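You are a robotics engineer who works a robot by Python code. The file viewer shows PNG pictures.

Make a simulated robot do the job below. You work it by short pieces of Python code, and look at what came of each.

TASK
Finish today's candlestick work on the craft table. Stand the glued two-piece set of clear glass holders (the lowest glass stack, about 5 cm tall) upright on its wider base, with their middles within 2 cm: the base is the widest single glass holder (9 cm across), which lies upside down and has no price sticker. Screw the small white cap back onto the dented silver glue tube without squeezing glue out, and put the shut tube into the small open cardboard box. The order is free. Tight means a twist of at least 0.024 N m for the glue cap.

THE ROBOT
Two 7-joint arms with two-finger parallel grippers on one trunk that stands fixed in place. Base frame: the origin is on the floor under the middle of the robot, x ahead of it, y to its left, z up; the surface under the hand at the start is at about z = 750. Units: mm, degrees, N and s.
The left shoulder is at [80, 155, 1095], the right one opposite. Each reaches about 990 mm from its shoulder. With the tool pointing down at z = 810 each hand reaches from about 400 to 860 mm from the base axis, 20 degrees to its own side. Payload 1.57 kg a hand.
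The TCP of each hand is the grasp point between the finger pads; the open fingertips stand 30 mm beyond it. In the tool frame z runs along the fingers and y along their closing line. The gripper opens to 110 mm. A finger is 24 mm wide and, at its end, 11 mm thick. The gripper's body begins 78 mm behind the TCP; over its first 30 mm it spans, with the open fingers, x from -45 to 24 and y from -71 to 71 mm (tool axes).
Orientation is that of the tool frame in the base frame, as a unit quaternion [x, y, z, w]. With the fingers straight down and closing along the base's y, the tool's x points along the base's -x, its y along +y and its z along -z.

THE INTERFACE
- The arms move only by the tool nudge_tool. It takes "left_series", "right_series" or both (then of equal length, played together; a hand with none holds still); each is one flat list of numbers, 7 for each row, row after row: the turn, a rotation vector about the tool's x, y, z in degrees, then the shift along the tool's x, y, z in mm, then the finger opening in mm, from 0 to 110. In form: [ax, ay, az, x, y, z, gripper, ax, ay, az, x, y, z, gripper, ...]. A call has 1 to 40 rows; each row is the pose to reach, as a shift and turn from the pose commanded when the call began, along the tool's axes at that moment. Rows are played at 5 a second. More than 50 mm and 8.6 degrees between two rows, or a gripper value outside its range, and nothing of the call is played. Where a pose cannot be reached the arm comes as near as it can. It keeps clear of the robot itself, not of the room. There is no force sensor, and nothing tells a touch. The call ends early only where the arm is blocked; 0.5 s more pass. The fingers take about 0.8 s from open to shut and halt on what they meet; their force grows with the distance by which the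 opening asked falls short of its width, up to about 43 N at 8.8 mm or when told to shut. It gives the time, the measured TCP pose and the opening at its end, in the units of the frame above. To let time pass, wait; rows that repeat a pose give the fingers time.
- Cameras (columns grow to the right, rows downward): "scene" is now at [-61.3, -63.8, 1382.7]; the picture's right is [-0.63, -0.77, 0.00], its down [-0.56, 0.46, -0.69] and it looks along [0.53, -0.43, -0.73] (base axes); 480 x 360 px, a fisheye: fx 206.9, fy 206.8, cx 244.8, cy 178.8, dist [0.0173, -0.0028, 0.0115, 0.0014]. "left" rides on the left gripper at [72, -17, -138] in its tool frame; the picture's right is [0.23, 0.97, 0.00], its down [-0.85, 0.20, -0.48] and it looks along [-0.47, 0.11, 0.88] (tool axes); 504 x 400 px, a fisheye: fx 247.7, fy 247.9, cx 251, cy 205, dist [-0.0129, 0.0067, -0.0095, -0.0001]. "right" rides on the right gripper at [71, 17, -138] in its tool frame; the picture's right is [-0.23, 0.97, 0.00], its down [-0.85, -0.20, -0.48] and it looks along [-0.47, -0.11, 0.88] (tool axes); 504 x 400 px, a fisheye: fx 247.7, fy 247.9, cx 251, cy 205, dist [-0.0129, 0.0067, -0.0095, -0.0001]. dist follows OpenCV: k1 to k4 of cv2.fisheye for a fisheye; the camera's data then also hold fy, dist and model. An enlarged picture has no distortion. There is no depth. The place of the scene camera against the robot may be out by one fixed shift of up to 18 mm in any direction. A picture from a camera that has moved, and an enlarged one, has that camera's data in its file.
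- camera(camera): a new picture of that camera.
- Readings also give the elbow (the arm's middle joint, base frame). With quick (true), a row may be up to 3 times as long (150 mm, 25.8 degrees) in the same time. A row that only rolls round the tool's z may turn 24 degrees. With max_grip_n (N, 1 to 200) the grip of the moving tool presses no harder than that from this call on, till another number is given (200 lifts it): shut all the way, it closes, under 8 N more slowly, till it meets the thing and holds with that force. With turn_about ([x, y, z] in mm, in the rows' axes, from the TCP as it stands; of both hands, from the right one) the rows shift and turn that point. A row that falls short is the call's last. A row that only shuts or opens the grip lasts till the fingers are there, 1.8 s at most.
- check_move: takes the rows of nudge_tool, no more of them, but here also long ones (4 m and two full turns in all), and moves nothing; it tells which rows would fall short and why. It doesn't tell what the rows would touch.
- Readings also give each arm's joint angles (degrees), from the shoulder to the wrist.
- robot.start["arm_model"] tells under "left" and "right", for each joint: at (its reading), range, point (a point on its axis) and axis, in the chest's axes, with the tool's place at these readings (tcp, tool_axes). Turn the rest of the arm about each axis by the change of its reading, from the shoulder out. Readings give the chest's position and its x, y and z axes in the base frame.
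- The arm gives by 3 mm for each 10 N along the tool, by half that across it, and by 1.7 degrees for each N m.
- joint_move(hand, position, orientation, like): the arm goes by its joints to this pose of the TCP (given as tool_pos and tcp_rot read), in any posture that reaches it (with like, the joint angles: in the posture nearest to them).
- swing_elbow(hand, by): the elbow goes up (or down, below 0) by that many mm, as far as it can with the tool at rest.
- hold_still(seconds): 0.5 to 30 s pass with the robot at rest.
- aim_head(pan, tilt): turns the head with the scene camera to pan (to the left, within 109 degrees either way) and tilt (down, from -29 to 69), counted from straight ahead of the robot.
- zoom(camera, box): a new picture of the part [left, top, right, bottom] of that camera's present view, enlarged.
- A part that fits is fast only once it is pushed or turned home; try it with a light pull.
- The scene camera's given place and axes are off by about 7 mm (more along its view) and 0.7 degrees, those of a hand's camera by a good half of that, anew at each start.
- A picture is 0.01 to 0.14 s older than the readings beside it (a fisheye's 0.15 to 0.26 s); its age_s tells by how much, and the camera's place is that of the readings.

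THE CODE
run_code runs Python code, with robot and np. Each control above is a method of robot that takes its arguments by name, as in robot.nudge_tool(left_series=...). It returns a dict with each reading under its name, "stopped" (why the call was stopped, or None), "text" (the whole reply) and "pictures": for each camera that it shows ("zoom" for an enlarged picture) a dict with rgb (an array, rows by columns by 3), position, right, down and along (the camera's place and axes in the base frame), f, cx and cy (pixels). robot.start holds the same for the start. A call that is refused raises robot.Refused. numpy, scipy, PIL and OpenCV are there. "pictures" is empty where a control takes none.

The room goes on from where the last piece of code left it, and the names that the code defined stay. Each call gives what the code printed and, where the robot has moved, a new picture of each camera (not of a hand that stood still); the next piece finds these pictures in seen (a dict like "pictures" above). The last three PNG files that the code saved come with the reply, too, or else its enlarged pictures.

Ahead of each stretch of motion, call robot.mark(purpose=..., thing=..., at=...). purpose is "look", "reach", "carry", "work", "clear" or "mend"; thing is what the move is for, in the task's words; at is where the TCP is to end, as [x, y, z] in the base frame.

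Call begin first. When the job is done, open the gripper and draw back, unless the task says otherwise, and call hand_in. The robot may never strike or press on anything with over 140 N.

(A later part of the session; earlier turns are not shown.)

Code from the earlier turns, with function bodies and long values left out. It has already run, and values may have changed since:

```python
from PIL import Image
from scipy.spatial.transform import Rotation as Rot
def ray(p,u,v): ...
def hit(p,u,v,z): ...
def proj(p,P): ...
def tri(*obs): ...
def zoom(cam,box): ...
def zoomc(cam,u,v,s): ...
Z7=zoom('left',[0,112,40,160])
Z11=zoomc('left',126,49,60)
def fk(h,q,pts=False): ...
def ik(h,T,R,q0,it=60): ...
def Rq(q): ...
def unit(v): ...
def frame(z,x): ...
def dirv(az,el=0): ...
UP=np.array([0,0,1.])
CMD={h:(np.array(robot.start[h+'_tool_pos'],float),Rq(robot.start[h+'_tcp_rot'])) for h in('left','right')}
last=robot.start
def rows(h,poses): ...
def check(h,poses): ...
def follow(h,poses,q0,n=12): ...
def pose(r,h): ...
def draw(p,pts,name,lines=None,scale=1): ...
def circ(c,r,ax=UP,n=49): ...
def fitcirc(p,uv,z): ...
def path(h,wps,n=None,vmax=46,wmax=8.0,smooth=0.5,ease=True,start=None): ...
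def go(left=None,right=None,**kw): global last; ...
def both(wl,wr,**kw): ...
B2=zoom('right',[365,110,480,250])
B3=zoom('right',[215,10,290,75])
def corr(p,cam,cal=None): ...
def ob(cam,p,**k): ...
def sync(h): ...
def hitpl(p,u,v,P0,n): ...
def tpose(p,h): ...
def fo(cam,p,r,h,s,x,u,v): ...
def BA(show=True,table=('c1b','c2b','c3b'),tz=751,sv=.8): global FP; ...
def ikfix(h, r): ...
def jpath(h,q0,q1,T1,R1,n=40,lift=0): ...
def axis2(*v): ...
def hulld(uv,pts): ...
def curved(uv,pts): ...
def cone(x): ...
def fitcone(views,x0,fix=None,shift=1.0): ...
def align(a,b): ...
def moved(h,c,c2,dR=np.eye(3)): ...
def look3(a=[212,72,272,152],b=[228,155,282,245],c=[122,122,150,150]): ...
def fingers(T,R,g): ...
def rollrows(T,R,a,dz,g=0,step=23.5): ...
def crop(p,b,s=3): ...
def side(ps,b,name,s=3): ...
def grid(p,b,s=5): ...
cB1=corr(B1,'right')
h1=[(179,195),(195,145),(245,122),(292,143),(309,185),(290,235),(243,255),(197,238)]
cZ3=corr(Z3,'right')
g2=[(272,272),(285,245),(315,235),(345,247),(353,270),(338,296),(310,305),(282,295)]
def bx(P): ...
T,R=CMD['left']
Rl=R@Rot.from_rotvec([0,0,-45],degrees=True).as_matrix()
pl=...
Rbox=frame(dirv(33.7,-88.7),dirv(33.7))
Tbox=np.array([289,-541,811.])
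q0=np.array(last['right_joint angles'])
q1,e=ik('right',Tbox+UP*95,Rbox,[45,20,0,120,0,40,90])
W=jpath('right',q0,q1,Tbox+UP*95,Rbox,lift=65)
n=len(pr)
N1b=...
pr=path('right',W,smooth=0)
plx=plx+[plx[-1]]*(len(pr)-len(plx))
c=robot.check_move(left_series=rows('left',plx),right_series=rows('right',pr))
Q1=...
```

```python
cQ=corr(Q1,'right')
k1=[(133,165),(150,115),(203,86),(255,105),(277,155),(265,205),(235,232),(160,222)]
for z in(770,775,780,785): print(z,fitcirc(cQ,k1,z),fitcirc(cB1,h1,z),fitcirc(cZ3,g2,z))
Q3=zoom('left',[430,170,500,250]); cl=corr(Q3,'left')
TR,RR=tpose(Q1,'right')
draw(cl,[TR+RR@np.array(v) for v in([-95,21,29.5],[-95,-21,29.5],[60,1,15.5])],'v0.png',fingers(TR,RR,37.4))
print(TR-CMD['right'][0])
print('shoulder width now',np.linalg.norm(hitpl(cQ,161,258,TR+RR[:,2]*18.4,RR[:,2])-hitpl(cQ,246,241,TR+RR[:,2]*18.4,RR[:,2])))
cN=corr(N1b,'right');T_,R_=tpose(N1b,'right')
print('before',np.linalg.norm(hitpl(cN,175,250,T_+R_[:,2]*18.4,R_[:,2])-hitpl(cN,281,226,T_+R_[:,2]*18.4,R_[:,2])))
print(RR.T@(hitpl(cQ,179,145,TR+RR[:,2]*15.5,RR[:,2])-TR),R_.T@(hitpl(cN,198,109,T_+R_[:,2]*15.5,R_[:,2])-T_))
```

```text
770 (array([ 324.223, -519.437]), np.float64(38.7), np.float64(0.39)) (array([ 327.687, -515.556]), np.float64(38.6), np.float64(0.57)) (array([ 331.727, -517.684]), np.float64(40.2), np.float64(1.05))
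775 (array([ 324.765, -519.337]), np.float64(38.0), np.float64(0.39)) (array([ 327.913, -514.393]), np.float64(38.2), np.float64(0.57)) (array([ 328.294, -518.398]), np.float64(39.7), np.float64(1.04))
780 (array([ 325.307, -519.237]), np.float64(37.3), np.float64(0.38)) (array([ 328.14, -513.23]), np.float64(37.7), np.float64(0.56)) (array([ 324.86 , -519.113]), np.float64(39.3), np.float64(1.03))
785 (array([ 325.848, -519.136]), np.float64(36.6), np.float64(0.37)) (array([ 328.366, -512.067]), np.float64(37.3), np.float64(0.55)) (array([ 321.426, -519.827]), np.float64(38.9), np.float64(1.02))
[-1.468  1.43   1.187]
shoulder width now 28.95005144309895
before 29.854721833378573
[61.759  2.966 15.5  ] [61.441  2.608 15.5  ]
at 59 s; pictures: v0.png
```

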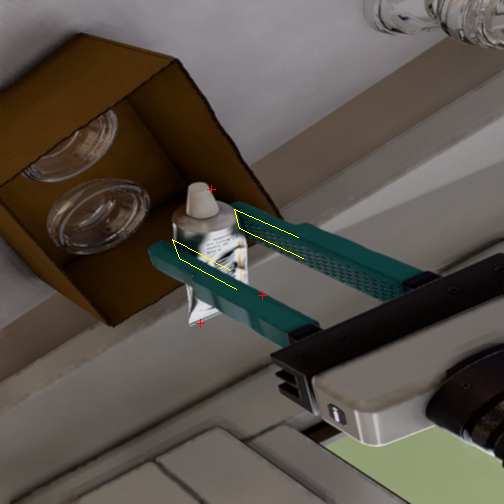

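```python
T,R=CMD['right']; Tb=np.array([289.5,-544,809.])
pr=path('right',[(Tb,R,0)],n=5)
pr=pr+[(Tb,R,0)]
c=check('right',pr)
if 'every row' in c['text']:
    r24=go(None,pr)
    Q4=zoom('right',[160,50,370,260])
    Q5=zoom('left',[462,95,504,170])
```

```text
every row is in reach
rows 6 t 60.9 stopped None
right [ 291.7 -545.2  813.1] err [ 2.2 -1.2  4.1] [-0.171  0.051  0.125] gap 37.4 q [50.4, 32.9, -14.7, 119.2, 13.9, 21.1, 71.2] elbow [229.1, -397.2, 1368.9]
at 61 s; pictures: scene, right, 170_zoom.png, 171_zoom.png
```

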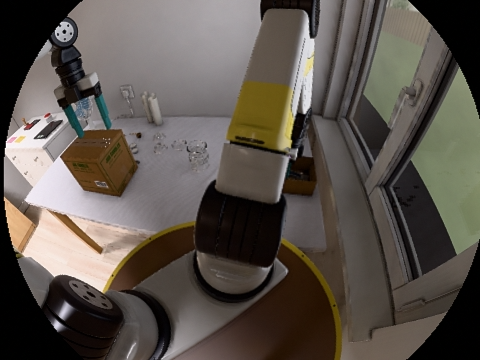

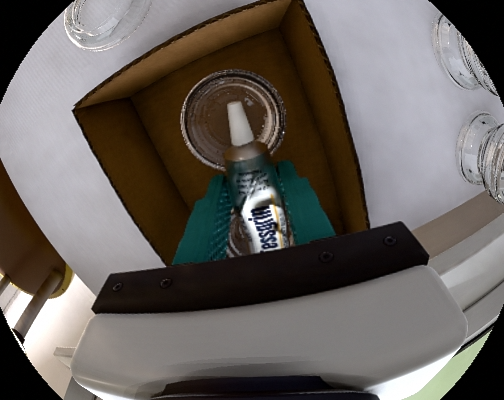

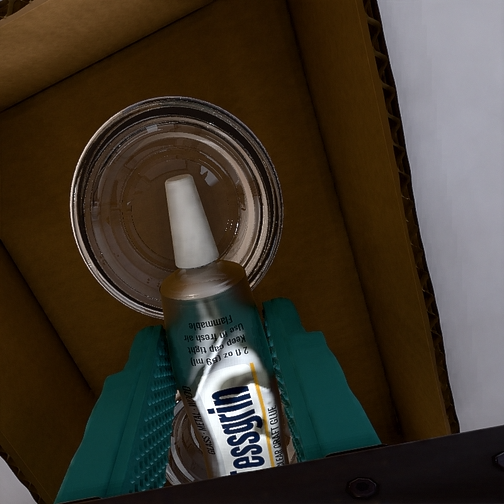

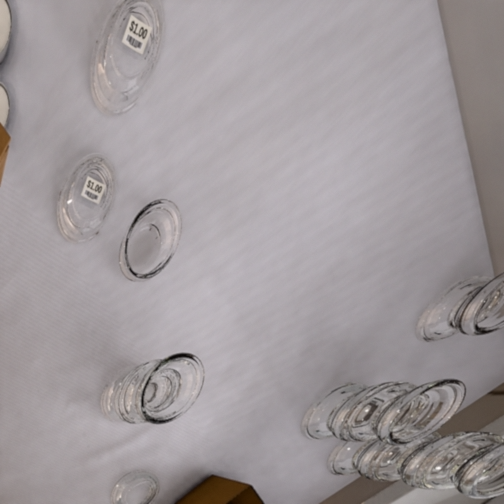

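```python
TR,RR=tpose(Q4,'right'); print(TR,TR-CMD['right'][0]); cQ4=corr(Q4,'right')
k2=[(70,200),(95,135),(165,97),(240,115),(284,195),(265,272),(130,307),(85,262)]
for z in(765,770,775,780,785): print(z,fitcirc(cQ4,k2,z),fitcirc(cQ,k1,z))
print(RR.T@(hitpl(cQ4,179,176,TR+RR[:,2]*15.5,RR[:,2])-TR),np.linalg.norm(hitpl(cQ4,160,287,TR+RR[:,2]*18.4,RR[:,2])-hitpl(cQ4,246,269,TR+RR[:,2]*18.4,RR[:,2])))
W=Image.new('RGB',(1400,700))
W.paste(crop(B2,(235,105,410,240),4),(0,0)); W.paste(crop(Z7,(0,160,350,360),2),(700,0)); W.save('cmp.png')
```

```text
[ 292.953 -544.437  813.319] [ 3.453 -0.437  4.319]
765 (array([ 328.39 , -515.245]), np.float64(40.9), np.float64(0.5)) (array([ 323.681, -519.538]), np.float64(39.4), np.float64(0.4))
770 (array([ 329.202, -515.333]), np.float64(39.8), np.float64(0.48)) (array([ 324.223, -519.437]), np.float64(38.7), np.float64(0.39))
775 (array([ 330.014, -515.42 ]), np.float64(38.7), np.float64(0.47)) (array([ 324.765, -519.337]), np.float64(38.0), np.float64(0.39))
780 (array([ 330.826, -515.508]), np.float64(37.6), np.float64(0.46)) (array([ 325.307, -519.237]), np.float64(37.3), np.float64(0.38))
785 (array([ 331.638, -515.595]), np.float64(36.5), np.float64(0.45)) (array([ 325.848, -519.136]), np.float64(36.6), np.float64(0.37))
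[61.543  2.787 15.5  ] 30.064557613585347
at 61 s; pictures: cmp.png
```

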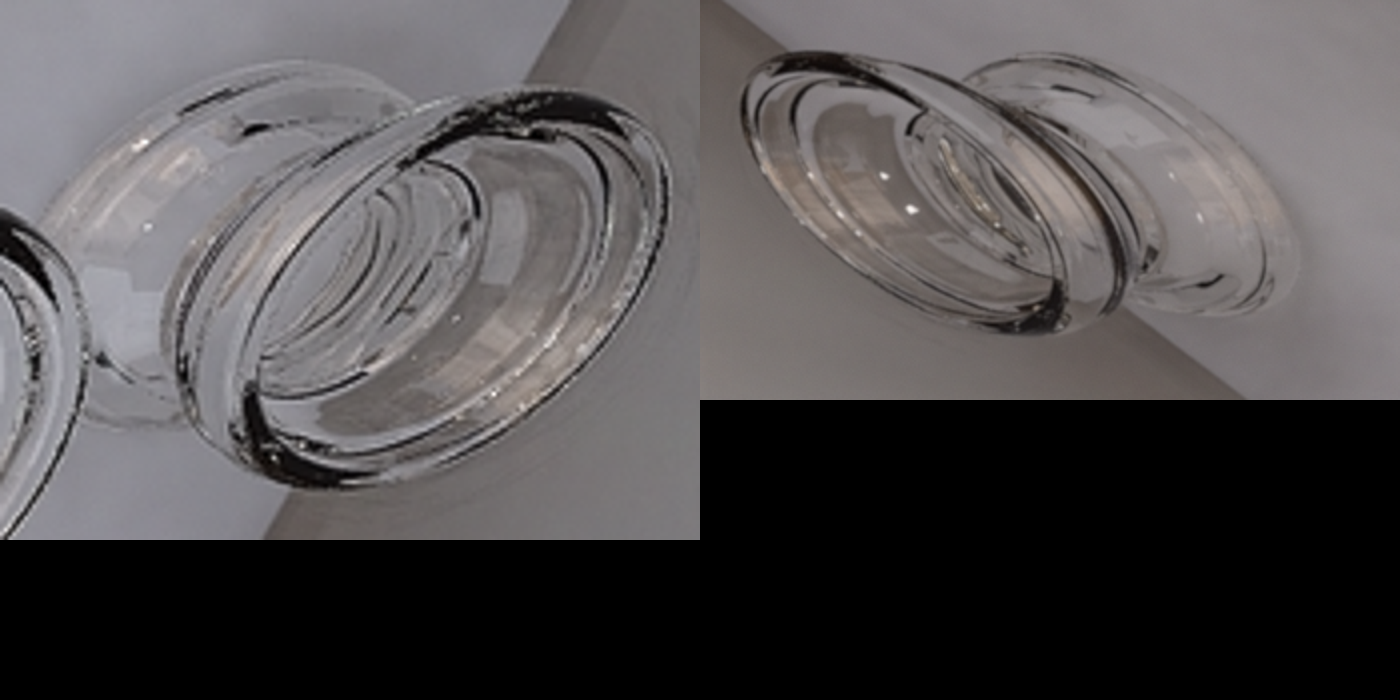

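```python
Cc=np.array([623,-789,800.])
def Rtilt(al,t): return frame(dirv(al,-90+t),dirv(al))
HP=np.array([[x,y,z] for x in(-12,12) for y in(-66,66,-55,55) for z in(30,0,-30,-60)]+[[x,y,z] for x in(-24,0,24) for y in(-71,-35,0,35,71) for z in(-78,-108)]+[[-45,y,z] for y in(-20,0,20) for z in(-78,-95,-115)]+[[45*np.cos(a_),45*np.sin(a_),z] for a_ in np.arange(8)*np.pi/4 for z in(-125,-150,-180,-210,-240)]+[[x,y,z] for x in(55,92) for y in(-3,37) for z in(-120,-165)])
CYL=dict(a=((420,-778),48,912),b=((499,-693),46,860),d=((585,-319),45,858))
def clear(poses,extra=None):
    best={}
    for T,R,g in poses:
        Pp=T+HP@R.T
        if extra is not None: Pp=np.r_[Pp,T+extra@R.T]
        for n,(c,r_,zt) in CYL.items():
            d=np.hypot(np.maximum(np.linalg.norm(Pp[:,:2]-c,axis=1)-r_,0),np.maximum(Pp[:,2]-zt,0)).min(); best[n]=min(best.get(n,1e9),d)
        best['wall']=min(best.get('wall',1e9),(-(Pp[:,:2]-[623,-866])@np.array([0.70,-0.714])).min())
    return {k:round(float(v)) for k,v in best.items()}
T,R=CMD['right']
for al,t in((-45.6,30),(-45.6,33),(-38,30),(-52,30)):
    Rg=Rtilt(al,t); Tg=Cc-Rg[:,2]*10
    wp=[(T+UP*100,R,62),(np.array([450,-630,975.]),Rtilt(-8,15),95),(Tg-Rg[:,2]*100,Rg,104),(Tg,Rg,104)]
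    print(al,t,clear(path('right',wp,n=40))); follow('right',wp,last['right_joint angles']); check('right',wp)
```

```text
-45.6 30 {'a': 21, 'b': 20, 'd': 240, 'wall': 35}
[ 290. -544.  909.] [ 44.  21. -21. 119.   8.  33.  76.] 0.0 elbow [ 198. -342. 1422.]
[ 450. -630.  975.] [ 39.  30. -23.  92.  26.  45. 113.] 0.0 elbow [ 247. -357. 1391.]
[ 585. -750.  895.] [ 35.  54. -30.  68.  40.  29. 149.] 0.0 elbow [ 347. -392. 1265.]
[ 620. -785.  809.] [ 39.  71. -31.  46.  41.  33. 155.] 0.0 elbow [ 362. -425. 1153.]
every row is in reach
-45.6 33 {'a': 21, 'b': 15, 'd': 240, 'wall': 34}
[ 290. -544.  909.] [ 44.  21. -21. 119.   8.  33.  76.] 0.0 elbow [ 198. -342. 1422.]
[ 450. -630.  975.] [ 39.  30. -23.  92.  26.  45. 113.] 0.0 elbow [ 247. -357. 1391.]
[ 581. -746.  892.] [ 35.  52. -27.  73.  43.  23. 143.] 0.0 elbow [ 339. -392. 1276.]
[ 619. -785.  808.] [ 39.  69. -29.  51.  44.  28. 150.] 0.0 elbow [ 362. -423. 1165.]
every row is in reach
-38 30 {'a': 20, 'b': 21, 'd': 240, 'wall': 26}
[ 290. -544.  909.] [ 44.  21. -21. 119.   8.  33.  76.] 0.0 elbow [ 198. -342. 1422.]
[ 450. -630.  975.] [ 39.  30. -23.  92.  26.  45. 113.] 0.0 elbow [ 247. -357. 1391.]
[ 580. -755.  895.] [ 39.  53. -25.  66.  41.  31. 138.] 0.0 elbow [ 330. -410. 1265.]
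[ 619. -786.  809.] [ 43.  70. -27.  44.  41.  35. 145.] 0.0 elbow [ 349. -438. 1152.]
every row is in reach
-52 30 {'a': 22, 'b': 19, 'd': 240, 'wall': 27}
[ 290. -544.  909.] [ 44.  21. -21. 119.   8.  33.  76.] 0.0 elbow [ 198. -342. 1422.]
[ 450. -630.  975.] [ 39.  30. -23.  92.  26.  45. 113.] 0.0 elbow [ 247. -357. 1391.]
[ 589. -746.  895.] [ 30.  55. -35.  68.  39.  29. 158.] 0.0 elbow [ 363. -376. 1261.]
[ 620. -785.  809.] [ 37.  72. -36.  46.  40.  33. 164.] 0.0 elbow [ 373. -414. 1150.]
every row is in reach
at 61 s; pictures: scene
```

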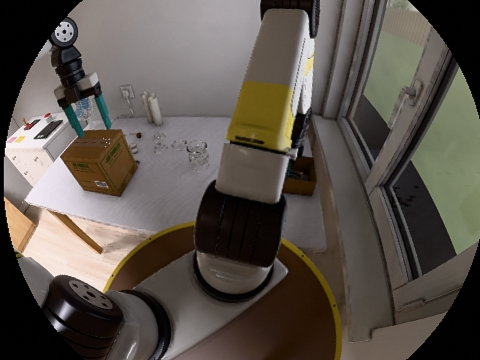

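```python
T,R=CMD['right']
Rg=Rtilt(-45.6,27); Tg=Cc-Rg[:,2]*10
T1=T+UP*4
rel=[(T1,R,0),(T1,R,58)]
wp=[(T+UP*110,R,62),(np.array([470,-625,990.]),Rtilt(-10,14),88),(Tg-Rg[:,2]*115,Rg,104)]
pr=path('right',wp,start=(T1,R,58))
print(clear(path('right',wp,n=40,start=(T1,R,58))),clear([(Tg-Rg[:,2]*k,Rg,104) for k in range(0,115,5)]))
c=check('right',rel+pr+[(Tg,Rg,104)])
if 'every row' in c['text']:
    robot.mark(purpose='clear',thing='shut glue tube',at=[float(v) for v in T+UP*110])
    r25=go(None,rel)
    Q6=zoom('right',[160,50,370,260])
```

```text
{'a': 35, 'b': 48, 'd': 233, 'wall': 84} {'a': 43, 'b': 25, 'd': 315, 'wall': 32}
every row is in reach
rows 2 t 61.7 stopped None
right [ 292.1 -543.9  816.6] err [2.6 0.1 3.6] [-0.062  0.084  0.126] gap 58.5 q [50.0, 32.6, -15.0, 119.2, 13.7, 21.5, 71.5] elbow [226.4, -395.1, 1372.5]
at 62 s; pictures: scene, right, 180_zoom.png
```

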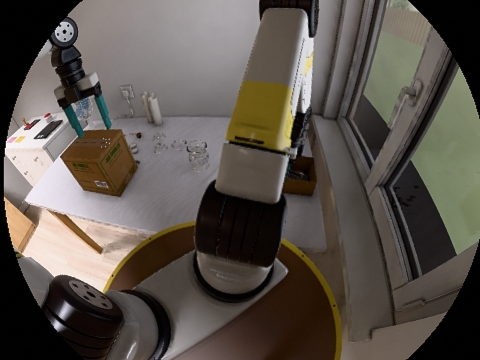

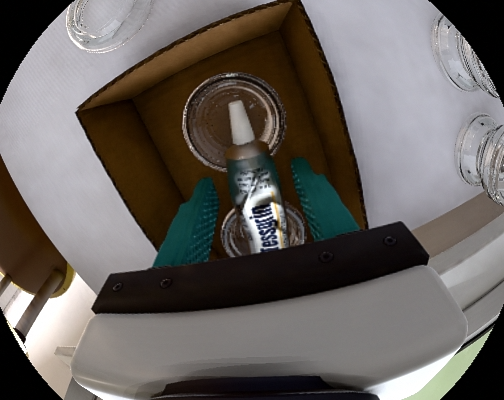

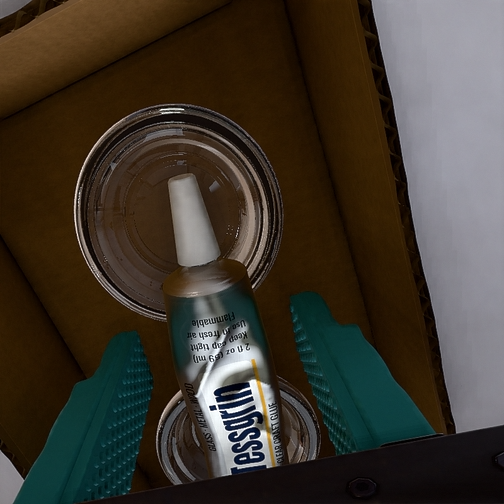

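```python
robot.mark(purpose='reach',thing='glued two-piece set of glass holders',at=[float(v) for v in Tg])
r26=go(None,pr,max_grip_n=25)
U1=zoom('right',[170,60,340,230])
cU=corr(U1,'right')
draw(cU,[Cc],'v0.png',[circ(Cc,38),circ([Cc[0],Cc[1],752],38)])
U2=zoom('scene',[255,100,325,200]); Image.fromarray(U2['rgb']).save('u2.png')
U3=zoom('left',[380,130,425,175]); Image.fromarray(U3['rgb']).save('u3.png')
print(tpose(U1,'right')[0]-CMD['right'][0])
```

```text
rows 14 t 65.4 stopped None
right [ 585.3 -749.6  913.1] err [ 2.005 -1.145  1.724] [ 0.146 -0.019  0.143] gap 107.1 q [34.1, 53.3, -32.0, 64.2, 36.2, 36.0, 153.3] elbow [346.3, -386.2, 1266.6]
[ 2.593 -0.637  0.428]
at 65 s; pictures: scene, right, v0.png, u2.png, u3.png
```

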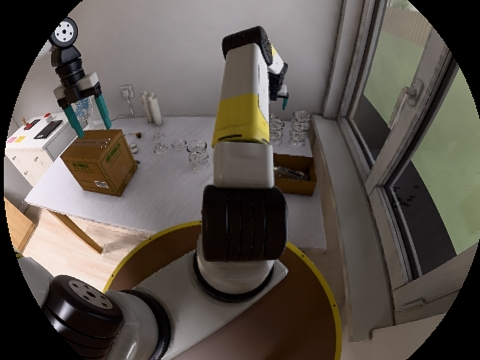

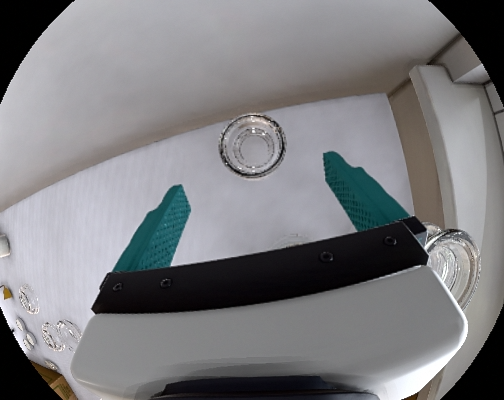

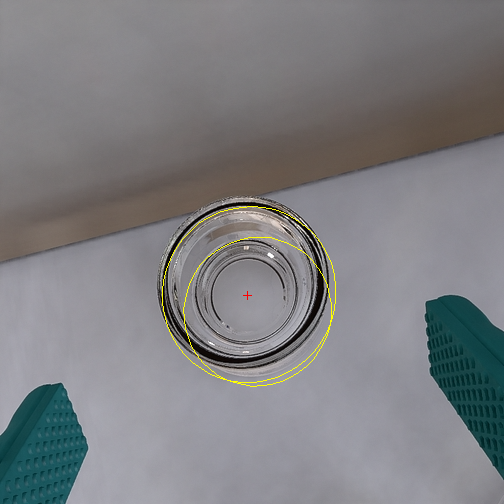

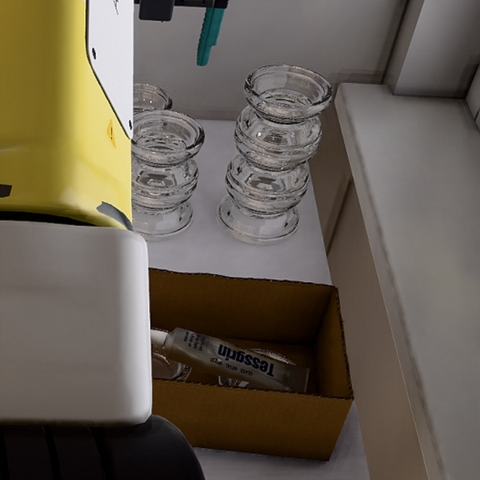

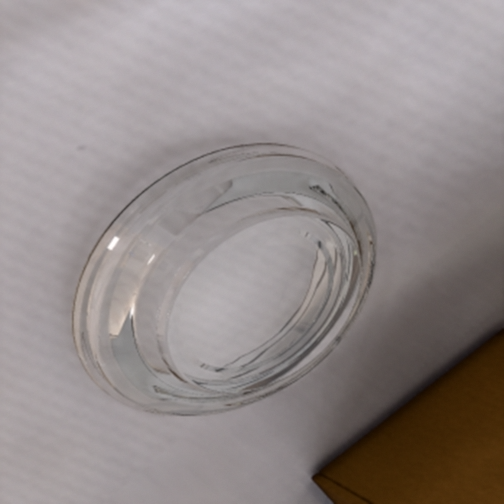

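```python
tp=[(157,285),(172,235),(205,205),(243,196),(290,210),(320,245),(329,285),(315,332),(285,358),(243,369),(200,357),(170,330)]
for z in(795,800,805,810): print(z,fitcirc(cU,tp,z))
print('bottom',fitcirc(cU,[(200,362),(225,378),(255,383),(290,374),(318,352),(331,320)],753))
print('wall',hit(cU,0,263,750),hit(cU,504,134,750))
cU3=corr(U3,'left');cB3=corr(B3,'right');cZ11=corr(Z11,'left')
print('base rim',fitcirc(cU3,[(72,320),(90,255),(140,192),(200,157),(270,143),(335,162),(90,380)],753))
t3=[(157,330),(175,272),(220,230),(285,208),(330,222),(175,375)]
tb=[(157,260),(172,200),(210,157),(255,146),(305,163),(340,205),(352,270),(335,330),(295,372),(245,385),(195,362),(168,320)]
tz=[(255,207),(310,222),(348,270),(366,330),(355,372),(320,391)]
for z in(765,770,775,780): print(z,fitcirc(cU3,t3,z),fitcirc(cB3,tb,z),fitcirc(cZ11,tz,z))
Cb=np.array([401.5,-366.5])
for i,p in enumerate((cU3,cB3,cZ11)): draw(p,[],f'v{i}.png',[circ([*Cb,751],46),circ([*Cb,774],29)])
```

```text
795 (array([ 628.933, -792.541]), np.float64(38.3), np.float64(0.4))
800 (array([ 627.956, -791.967]), np.float64(37.6), np.float64(0.39))
805 (array([ 626.98 , -791.394]), np.float64(36.9), np.float64(0.39))
810 (array([ 626.004, -790.82 ]), np.float64(36.2), np.float64(0.38))
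bottom (array([ 626.095, -791.442]), np.float64(40.3), np.float64(0.28))
wall [ 756.26  -739.735  750.   ] [ 565.236 -925.016  750.   ]
base rim (array([ 396.129, -362.839]), np.float64(46.5), np.float64(0.27))
765 (array([ 393.075, -367.996]), np.float64(30.4), np.float64(0.25)) (array([ 401.78 , -366.728]), np.float64(29.6), np.float64(0.33)) (array([ 399.549, -368.106]), np.float64(33.4), np.float64(0.52))
770 (array([ 395.113, -364.579]), np.float64(30.1), np.float64(0.25)) (array([ 401.152, -367.289]), np.float64(29.3), np.float64(0.32)) (array([ 399.891, -365.335]), np.float64(33.0), np.float64(0.52))
775 (array([ 397.152, -361.163]), np.float64(29.8), np.float64(0.24)) (array([ 400.524, -367.851]), np.float64(28.9), np.float64(0.32)) (array([ 400.233, -362.564]), np.float64(32.7), np.float64(0.51))
780 (array([ 399.191, -357.747]), np.float64(29.5), np.float64(0.24)) (array([ 399.896, -368.412]), np.float64(28.6), np.float64(0.32)) (array([ 400.575, -359.793]), np.float64(32.4), np.float64(0.51))
at 65 s; pictures: v0.png, v1.png, v2.png
```

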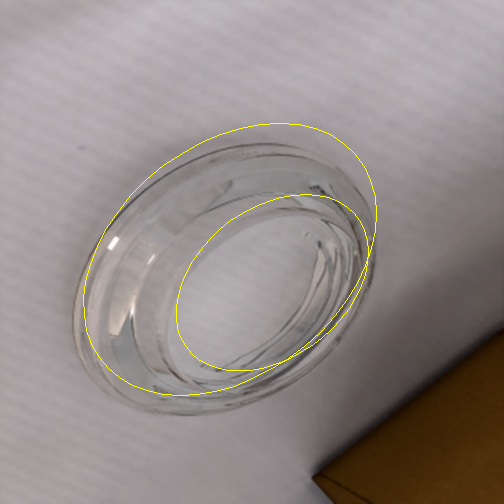

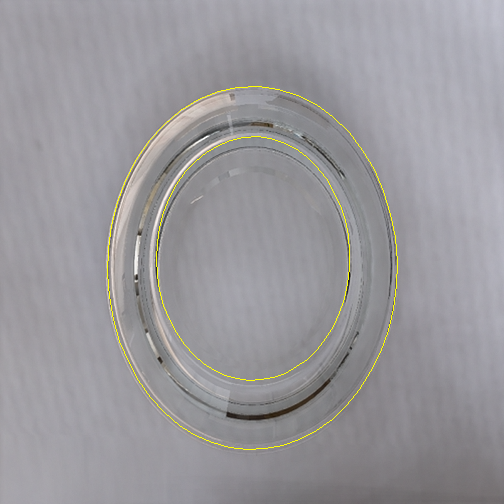

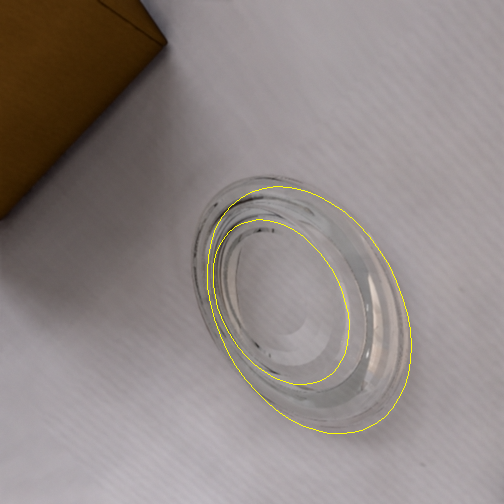

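```python
Cc=np.array([626.6,-791.3,800.]); off=np.array([2.3,-0.8,1.0])
Tg=Cc-Rg[:,2]*10-off
pr=path('right',[(Tg,Rg,98)],n=6)
print(clear(pr)); c=check('right',pr)
if 'every row' in c['text']:
    r27=go(None,pr+[(Tg,Rg,0)],max_grip_n=25)
    U4=zoom('right',[160,90,350,280]); cU4=corr(U4,'right'); TR,RR=tpose(U4,'right'); print(TR-Tg)
    draw(cU4,[Cc],'v0.png',[circ(Cc+UP*3,37),circ([Cc[0],Cc[1],752],40)])
```

```text
{'a': 44, 'b': 27, 'd': 315, 'wall': 30}
every row is in reach
rows 7 t 71.7 stopped None
right [ 632.1 -785.3  833.1] err [10.976  1.956 25.19 ] [ 0.705 -3.209  0.184] gap 63.0 q [41.1, 70.7, -30.4, 39.3, 38.8, 40.4, 158.5] elbow [353.4, -432.7, 1150.3]
[10.647  2.725 26.945]
at 72 s; pictures: scene, right, v0.png
```

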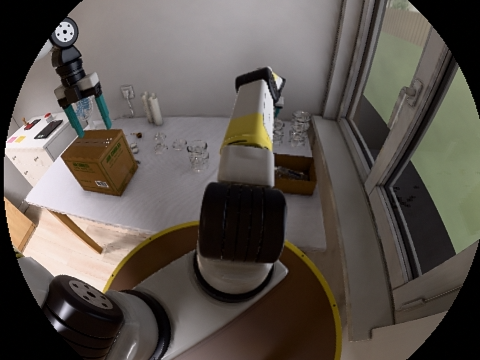

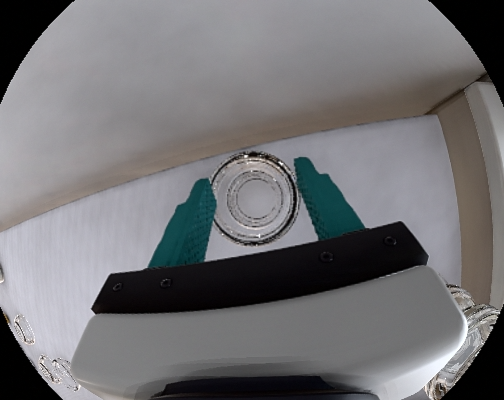

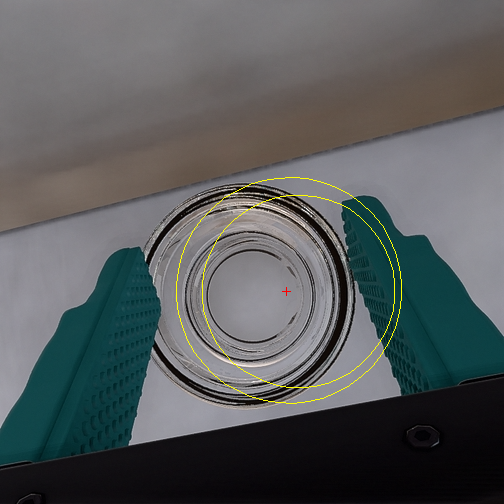

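```python
print(r27['text'])
V1=zoom('left',[455,110,504,185]); V2=zoom('scene',[255,70,325,160]); V3=zoom('right',[400,250,504,400])
TR,RR=tpose(U4,'right')
print('tips',[np.round(TR+RR@np.array([x,y,30]),1) for x in(-12,12) for y in(-31.5,31.5)])
print(clear([(TR,RR,63)]))
```

```text
time_s: 71.7
left_tool_pos: [532.1, 4.9, 1152.5]
left_tcp_rot: [0.983, -0.181, -0.009, -0.004]
left_finger_gap: 79.4
left_joint angles: [27.7, 45.0, 86.3, 93.4, -48.9, 94.0, -138.7]
left_elbow: [343.9, 290.9, 1351.3]
right_tool_pos: [632.1, -785.3, 833.1]
right_tcp_rot: [0.891, -0.379, 0.238, 0.074]
right_finger_gap: 63.0
right_joint angles: [41.1, 70.7, -30.4, 39.3, 38.8, 40.4, 158.5]
right_elbow: [353.4, -432.7, 1150.3]
right joints allow a turn about the tool's z of: [10.0, -360.0]
chest position: [82.4, 1.0, 1095.8]
chest axes: [[1.0, 0.0, -0.002], [0.0, 1.0, -0.001], [0.002, 0.001, 1.0]]
head pan, tilt: [-39.3, 46.6]
tips [array([ 658. , -764. ,  804.4]), array([ 613.3, -808.4,  801.3]), array([ 672.4, -779.3,  815.9]), array([ 627.8, -823.7,  812.8])]
{'a': 59, 'b': 41, 'd': 330, 'wall': 27}
at 74 s; pictures: 191_zoom.png, 192_zoom.png, 193_zoom.png
```

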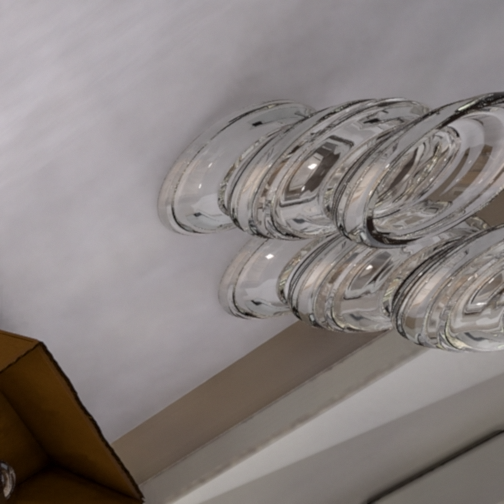

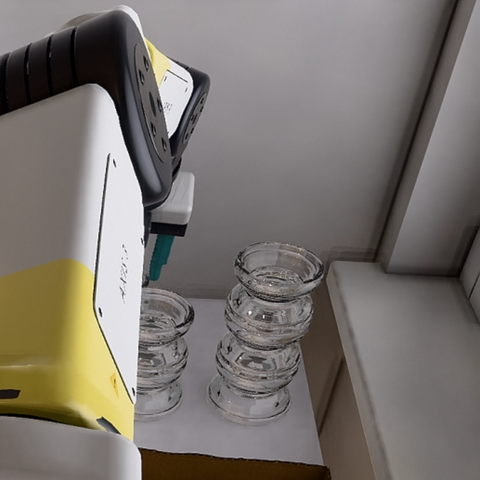

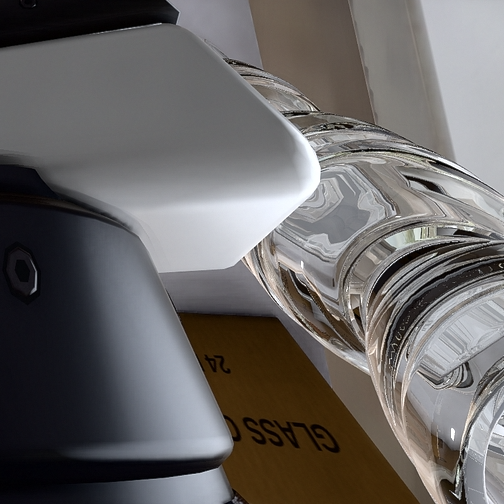

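```python
rc=robot.camera(camera='right'); print(rc['text'])
U5=zoom('right',[160,90,350,280]); T5,R5=tpose(U5,'right'); print(T5-Tg,Rot.from_matrix(R5@Rg.T).as_rotvec(degrees=True))
for T_,R_,g in pr: print(np.round(T_,1),round(g,1))
```

```text
taken
[10.538  2.727 26.944] [ 0.717 -3.238  0.388]
[ 587.1 -752.3  901. ] 103.4
[ 594.6 -760.1  880.3] 102.2
[ 602.2 -767.9  859.6] 101.0
[ 609.8 -775.6  838.9] 99.8
[ 617.3 -783.4  818.3] 98.6
[ 621.1 -787.3  807.9] 98.0
at 76 s; pictures: 195_zoom.png
```

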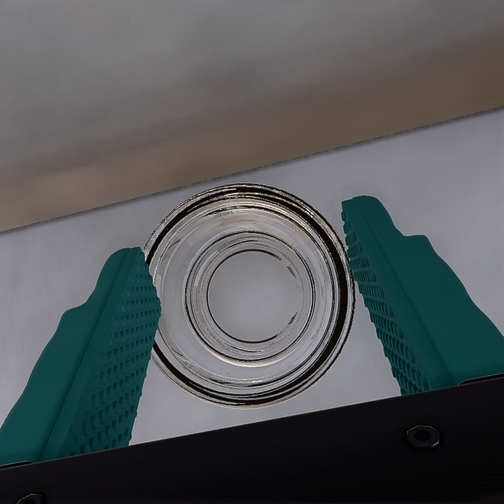

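```python
T1=T5-off
robot.mark(purpose='mend',thing='glued two-piece set of glass holders (fingertip on its rim)',at=[float(v) for v in T1-Rg[:,2]*35])
T3=T1-Rg[:,2]*30+UP*5
pr=[(T1+UP*2,R5,64),(T1+UP*14,R5,64),(T3,Rg,64),(T3,Rg,110)]
c=check('right',pr)
r28=go(None,pr,max_grip_n=25)
U6=zoom('right',[150,80,360,280]); cU6=corr(U6,'right'); TR,RR=tpose(U6,'right'); print(TR-CMD['right'][0])
draw(cU6,[Cc],'v0.png',[circ(Cc+UP*3,37),circ([Cc[0],Cc[1],752],40)]+fingers(TR,RR,last['right_finger_gap']))
T_,R_=tpose(U1,'right'); draw(cU,[Cc],'v1.png',[circ(Cc+UP*3,37)]+fingers(T_,R_,107.1)); print(R_.T@(Cc-T_))
```

```text
every row is in reach
rows 4 t 78.7 stopped None
right [ 620.6 -772.   867.3] err [0.767 1.998 1.716] [ 0.102 -0.121  0.154] gap 110.2 q [37.2, 64.3, -32.7, 48.2, 36.6, 40.1, 158.4] elbow [358.9, -409.6, 1195.2]
[0.619 1.682 1.156]
[  1.37    0.597 126.241]
at 79 s; pictures: scene, right, v0.png, v1.png
```

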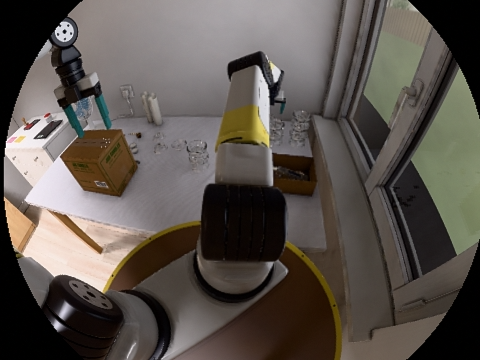

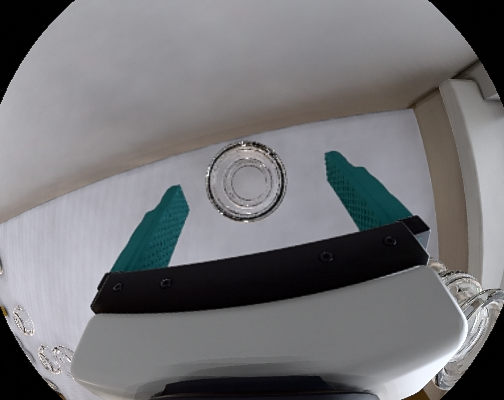

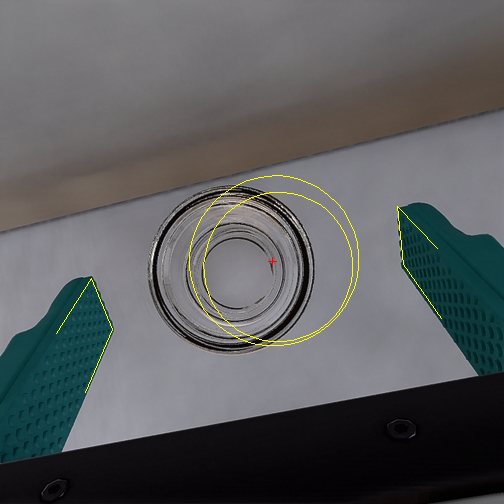

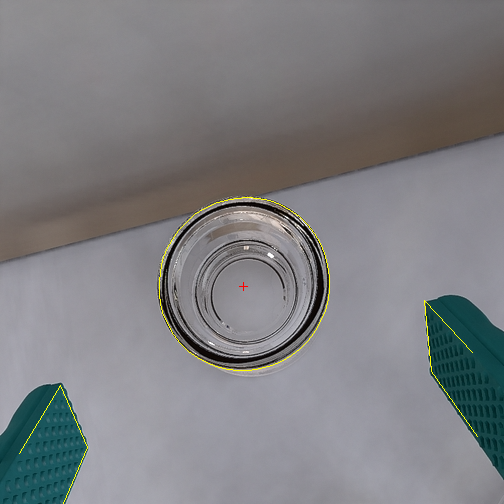

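```python
tp=[(149,272),(162,225),(195,194),(233,186),(278,200),(305,232),(315,270),(303,315),(272,344),(232,353),(190,340),(160,310)]
cc,rr_,sd=fitcirc(cU6,tp,803); print(cc,rr_,sd)
Cc=np.array([*cc,800.]); print(RR.T@(Cc-TR))
off=TR-CMD['right'][0]; off=(off+np.array([2.3,-0.8,1.0]))/2
Tg=Cc-Rg[:,2]*10-off
Tm=Tg-Rg[:,2]*52
pr=[(Tm,Rg,110),(Tm,Rg,110)][:1]+path('right',[(Tg,Rg,110)],n=5,start=(Tm,Rg,110))
print(clear(pr),[np.round(p[0]) for p in pr],CMD['right'][0]); c=check('right',pr)
if 'every row' in c['text']:
    robot.mark(purpose='reach',thing='glued two-piece set of glass holders',at=[float(v) for v in Tg])
    r29=go(None,pr)
    U7=zoom('right',[150,100,360,300]); cU7=corr(U7,'right'); TR,RR=tpose(U7,'right'); print(TR-CMD['right'][0],RR.T@(Cc-TR))
    draw(cU7,[Cc],'v0.png',[circ(Cc+UP*3,37),circ([Cc[0],Cc[1],752],40)])
```

```text
[ 640.274 -778.365] 36.8 0.36
[-14.056  -9.694  67.766]
{'a': 59, 'b': 31, 'd': 308, 'wall': 28} [array([ 619., -759.,  854.]), array([ 621., -761.,  848.]), array([ 625., -765.,  837.]), array([ 629., -769.,  825.]), array([ 634., -773.,  814.]), array([ 636., -776.,  808.])] [ 619.833 -773.998  865.584]
every row is in reach
rows 6 t 80.3 stopped None
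right [ 636.8 -773.8  808.3] err [1.162 1.762 0.468] [-0.144  0.224  0.162] gap 110.2 q [38.5, 72.7, -33.4, 39.7, 36.8, 39.6, 161.8] elbow [366.6, -420.4, 1138.0]
[1.803 3.195 1.835] [ 1.178  2.125 11.469]
at 80 s; pictures: scene, right, v0.png
```

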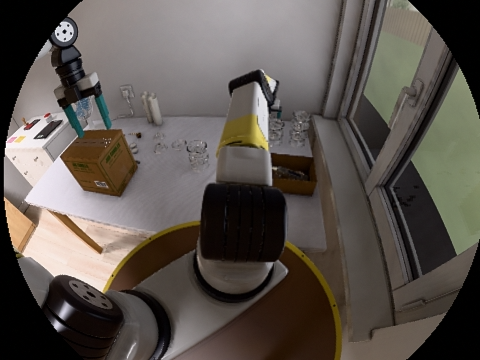

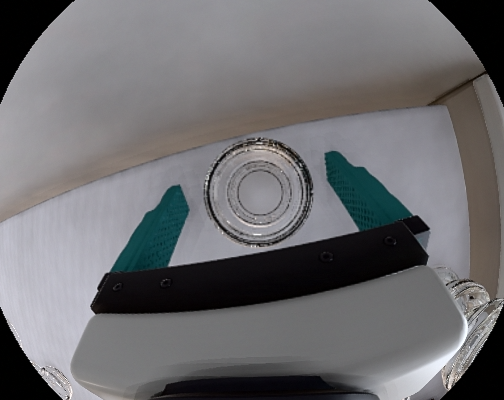

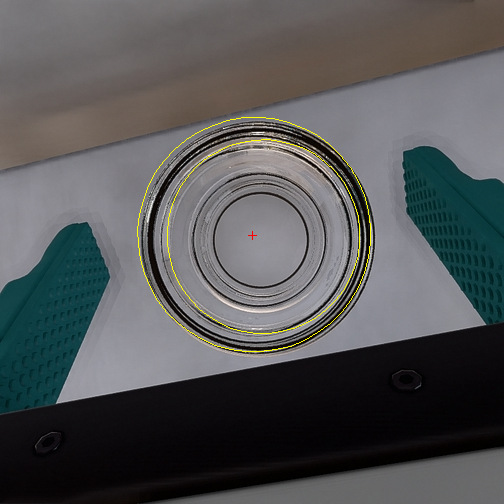

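```python
T,R=CMD['right']; T=T+R[:,1]*2
r30=go(None,[(T,R,110),(T,R,0)],max_grip_n=20)
U8=zoom('right',[150,100,360,300]); cU8=corr(U8,'right'); TR,RR=tpose(U8,'right'); print(TR-CMD['right'][0],RR.T@(Cc-TR))
draw(cU8,[Cc],'v0.png',[circ(Cc+UP*3,37),circ([Cc[0],Cc[1],752],40)])
```

```text
rows 2 t 83.2 stopped None
right [ 636.1 -775.5  808.9] err [1.891 1.462 1.068] [-0.204  0.37   0.127] gap 74.6 q [38.8, 72.7, -33.2, 39.4, 36.8, 39.8, 161.6] elbow [366.8, -425.1, 1138.4]
[0.889 1.585 0.321] [ 1.436 -1.611  9.876]
at 83 s; pictures: scene, right, v0.png
```

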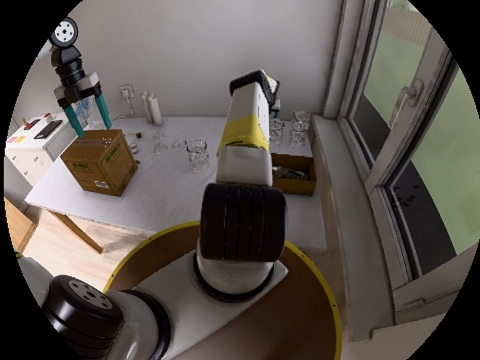

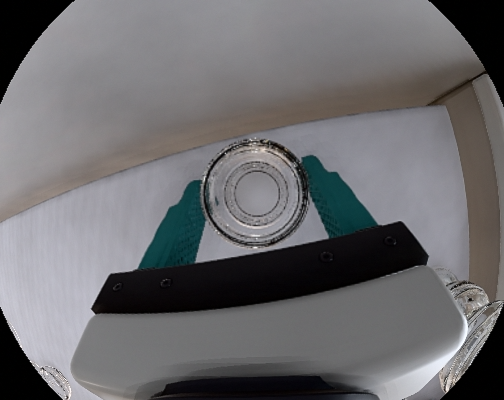

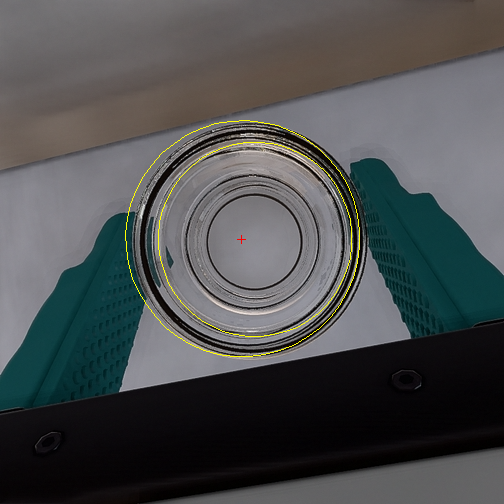

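```python
T,R=CMD['right']; ctool=np.array([1.3,0.5,9.9])
SETP=np.array([R.T@(np.array([40*np.cos(a_),40*np.sin(a_),dz]))+ctool for a_ in np.arange(16)*np.pi/8 for dz in(-50,0)])
Cb=np.array([401,-366.3])
def yaw(R,a_): return Rot.from_rotvec([0,0,a_],degrees=True).as_matrix()@R
for al in(30,50,75):
    Rf=yaw(R,al+45.6); Tf=np.array([*Cb,774+50])-Rf@ctool
    wp=[(T+[-6,10,70],R,0),(T+[-25,70,140],yaw(R,10),0),(np.array([500,-500,950.]),yaw(R,(al+45.6)*.65),0),(Tf+UP*75,Rf,0),(Tf+UP*20,Rf,0)]
    print(al,clear(path('right',wp,n=40)[1:],SETP),len(path('right',wp))); follow('right',wp+[(Tf,Rf,0)],last['right_joint angles']); check('right',wp+[(Tf,Rf,0)])
```

```text
30 {'a': 64, 'b': 31, 'd': 90, 'wall': 14} 15
[ 628. -767.  878.] [ 36.  65. -34.  46.  36.  42. 161.] 0.0 elbow [ 366. -409. 1195.]
[ 609. -707.  948.] [ 32.  49. -29.  67.  35.  38. 146.] 0.0 elbow [ 341. -373. 1297.]
[ 500. -500.  950.] [ 45.  23.  -4. 113.  40.  26.  93.] 0.0 elbow [ 212. -341. 1418.]
[ 396. -369.  907.] [ 60.  17.  12. 137.  50.  23.  52.] 0.0 elbow [ 163. -339. 1434.]
[ 396. -369.  852.] [ 68.  27.  20. 137.  62.  14.  37.] 0.0 elbow [ 172. -397. 1393.]
[ 396. -369.  832.] [ 72.  32.  24. 136.  66.  10.  31.] 0.0 elbow [ 168. -422. 1373.]
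every row is in reach
50 {'a': 64, 'b': 31, 'd': 89, 'wall': 14} 16
[ 628. -767.  878.] [ 36.  65. -34.  46.  36.  42. 161.] 0.0 elbow [ 366. -409. 1195.]
[ 609. -707.  948.] [ 32.  49. -29.  67.  35.  38. 146.] 0.0 elbow [ 341. -373. 1297.]
[ 500. -500.  950.] [ 47.  25.  -2. 109.  37.  34.  84.] 0.0 elbow [ 214. -354. 1409.]
[ 397. -370.  907.] [ 56.  20.   7. 129.  35.  33.  49.] 0.0 elbow [ 181. -349. 1424.]
[ 397. -370.  852.] [ 59.  28.  10. 129.  39.  26.  42.] 0.0 elbow [ 200. -391. 1389.]
[ 397. -370.  832.] [ 61.  32.  11. 129.  40.  23.  40.] 0.0 elbow [ 205. -406. 1373.]
every row is in reach
75 {'a': 65, 'b': 31, 'd': 80, 'wall': 15} 20
[ 628. -767.  878.] [ 36.  65. -34.  46.  36.  42. 161.] 0.0 elbow [ 366. -409. 1195.]
[ 609. -707.  948.] [ 32.  49. -29.  67.  35.  38. 146.] 0.0 elbow [ 341. -373. 1297.]
[ 500. -500.  950.] [ 50.  28.  -0. 102.  31.  44.  74.] 0.0 elbow [ 221. -370. 1395.]
[ 399. -372.  907.] [ 53.  24.   6. 121.  20.  45.  42.] 0.0 elbow [ 204. -361. 1408.]
[ 399. -372.  852.] [ 54.  32.   7. 121.  21.  38.  39.] 0.0 elbow [ 226. -392. 1375.]
[ 399. -372.  832.] [ 54.  34.   7. 120.  22.  36.  38.] 0.0 elbow [ 233. -403. 1362.]
every row is in reach
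at 83 s; pictures: scene
```

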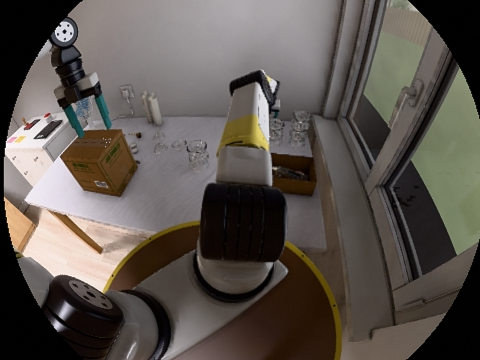

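```python
al=50; Rf=yaw(R,al+45.6); Tf=np.array([*Cb,774+50])-Rf@ctool-np.array([1.5,0,1.0])
wp=[(T+[-6,10,70],R,0),(T+[-25,70,145],yaw(R,10),0),(np.array([500,-500,955.]),yaw(R,(al+45.6)*.65),0),(Tf+UP*80,Rf,0),(Tf+UP*20,Rf,0)]
pr=path('right',wp,vmax=40,wmax=7.5); pr=pr+[pr[-1]]
c=check('right',pr)
if 'every row' in c['text']:
    robot.mark(purpose='carry',thing='glued two-piece set onto the widest glass holder',at=[float(v) for v in Tf])
    r31=go(None,pr)
    U9=zoom('right',[150,100,360,300]); cU9=corr(U9,'right'); TR,RR=tpose(U9,'right'); print(TR-CMD['right'][0])
    Cs=TR+RR@ctool; print(Cs)
    draw(cU9,[Cs,[*Cb,774]],'v0.png',[circ(Cs+UP*3,37),circ([*Cb,751],46)])
    U10=zoom('left',[378,125,432,180]); Image.fromarray(U10['rgb']).save('u10.png')
    U11=zoom('scene',[190,140,270,220]); Image.fromarray(U11['rgb']).save('u11.png')
```

```text
every row is in reach
rows 19 t 88.1 stopped None
right [ 397.3 -368.9  852.4] err [1.817 1.409 1.169] [-0.075  0.121  0.294] gap 74.5 q [59.9, 28.0, 10.8, 130.0, 38.6, 25.6, 42.4] elbow [193.3, -386.7, 1390.5]
[0.567 2.482 0.674]
[ 400.049 -363.797  843.676]
at 88 s; pictures: scene, right, v0.png, u10.png, u11.png
```

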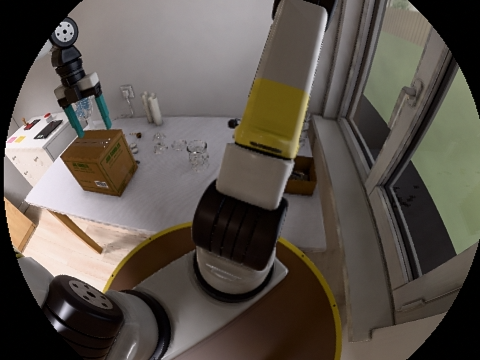

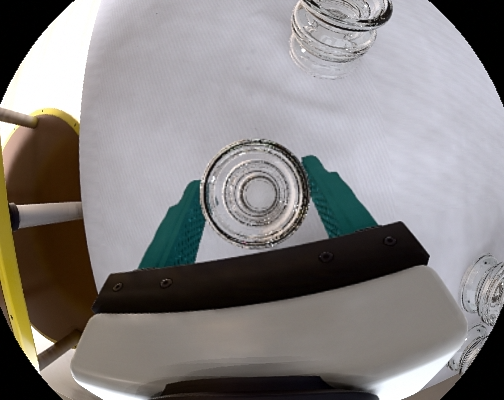

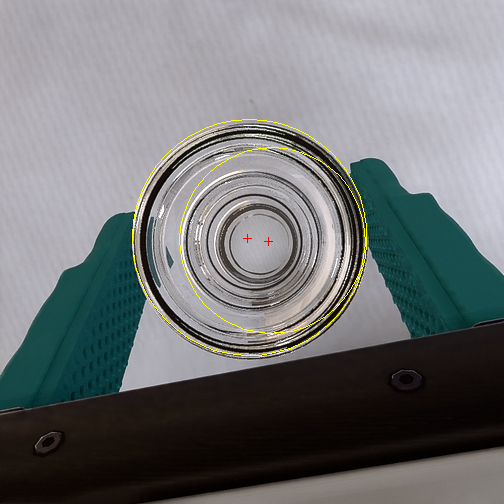

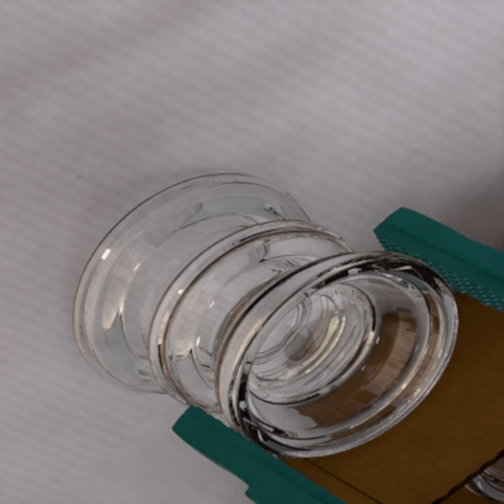

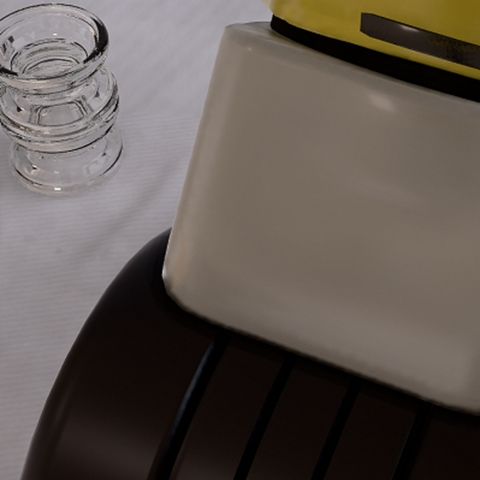

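```python
cl=corr(U10,'left')
print('base',fitcirc(cl,[(73,325),(85,272),(120,222),(170,187),(220,174),(270,182),(300,208),(88,365),(130,391)],753))
for z in(794,797,800): print('set bottom',z,fitcirc(cl,[(148,345),(160,300),(195,258),(245,228),(290,220),(330,231),(350,250),(158,383),(185,405)],z))
for z in(843,846,849): print('set top',z,fitcirc(cl,[(214,380),(222,335),(255,292),(310,261),(370,252),(420,263),(458,305),(450,360),(410,415),(350,450),(290,457),(235,430)],z))
print('d check (right cam)',fitcirc(corr(seen['right'],'right'),[(290,45),(297,63),(318,77),(340,76)],753))
```

```text
base (array([ 396.691, -363.25 ]), np.float64(46.2), np.float64(0.22))
set bottom 794 (array([ 397.079, -362.064]), np.float64(37.9), np.float64(0.19))
set bottom 797 (array([ 398.359, -359.937]), np.float64(37.7), np.float64(0.19))
set bottom 800 (array([ 399.64, -357.81]), np.float64(37.4), np.float64(0.19))
set top 843 (array([ 398.991, -359.198]), np.float64(40.3), np.float64(2.15))
set top 846 (array([ 400.398, -356.859]), np.float64(40.0), np.float64(2.14))
set top 849 (array([ 401.805, -354.52 ]), np.float64(39.8), np.float64(2.12))
d check (right cam) (array([ 578.378, -317.948]), np.float64(39.3), np.float64(0.52))
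at 88 s; pictures: none, as the robot has not moved
```

```python
T,R=CMD['right']; Ta=T+[-0.7,-3,-8]; Tb=T+[-0.7,-3,-20.5]
r32=go(None,[(Ta,R,0),(Ta*.4+Tb*.6,R,0),(Ta*.12+Tb*.88,R,0),(Tb,R,0)])
U12=zoom('right',[150,100,360,300]); c12=corr(U12,'right'); TR,RR=tpose(U12,'right'); print(TR-CMD['right'][0])
Cs=TR+RR@ctool; print(Cs)
draw(c12,[Cs,[*Cb,774]],'v0.png',[circ(Cs+UP*3,37),circ([*Cb,751],46)])
U13=zoom('left',[378,125,432,180]); Image.fromarray(U13['rgb']).save('u13.png')
```

```text
rows 4 t 89.1 stopped None
right [ 394.5 -371.8  837.7] err [-0.283  1.509  6.969] [ 0.053 -0.218  0.408] gap 74.6 q [61.5, 30.8, 11.5, 129.2, 39.4, 24.2, 39.8] elbow [200.8, -403.2, 1377.3]
[-0.604  1.494  4.954]
[ 398.186 -367.735  827.484]
at 89 s; pictures: scene, right, v0.png, u13.png
```

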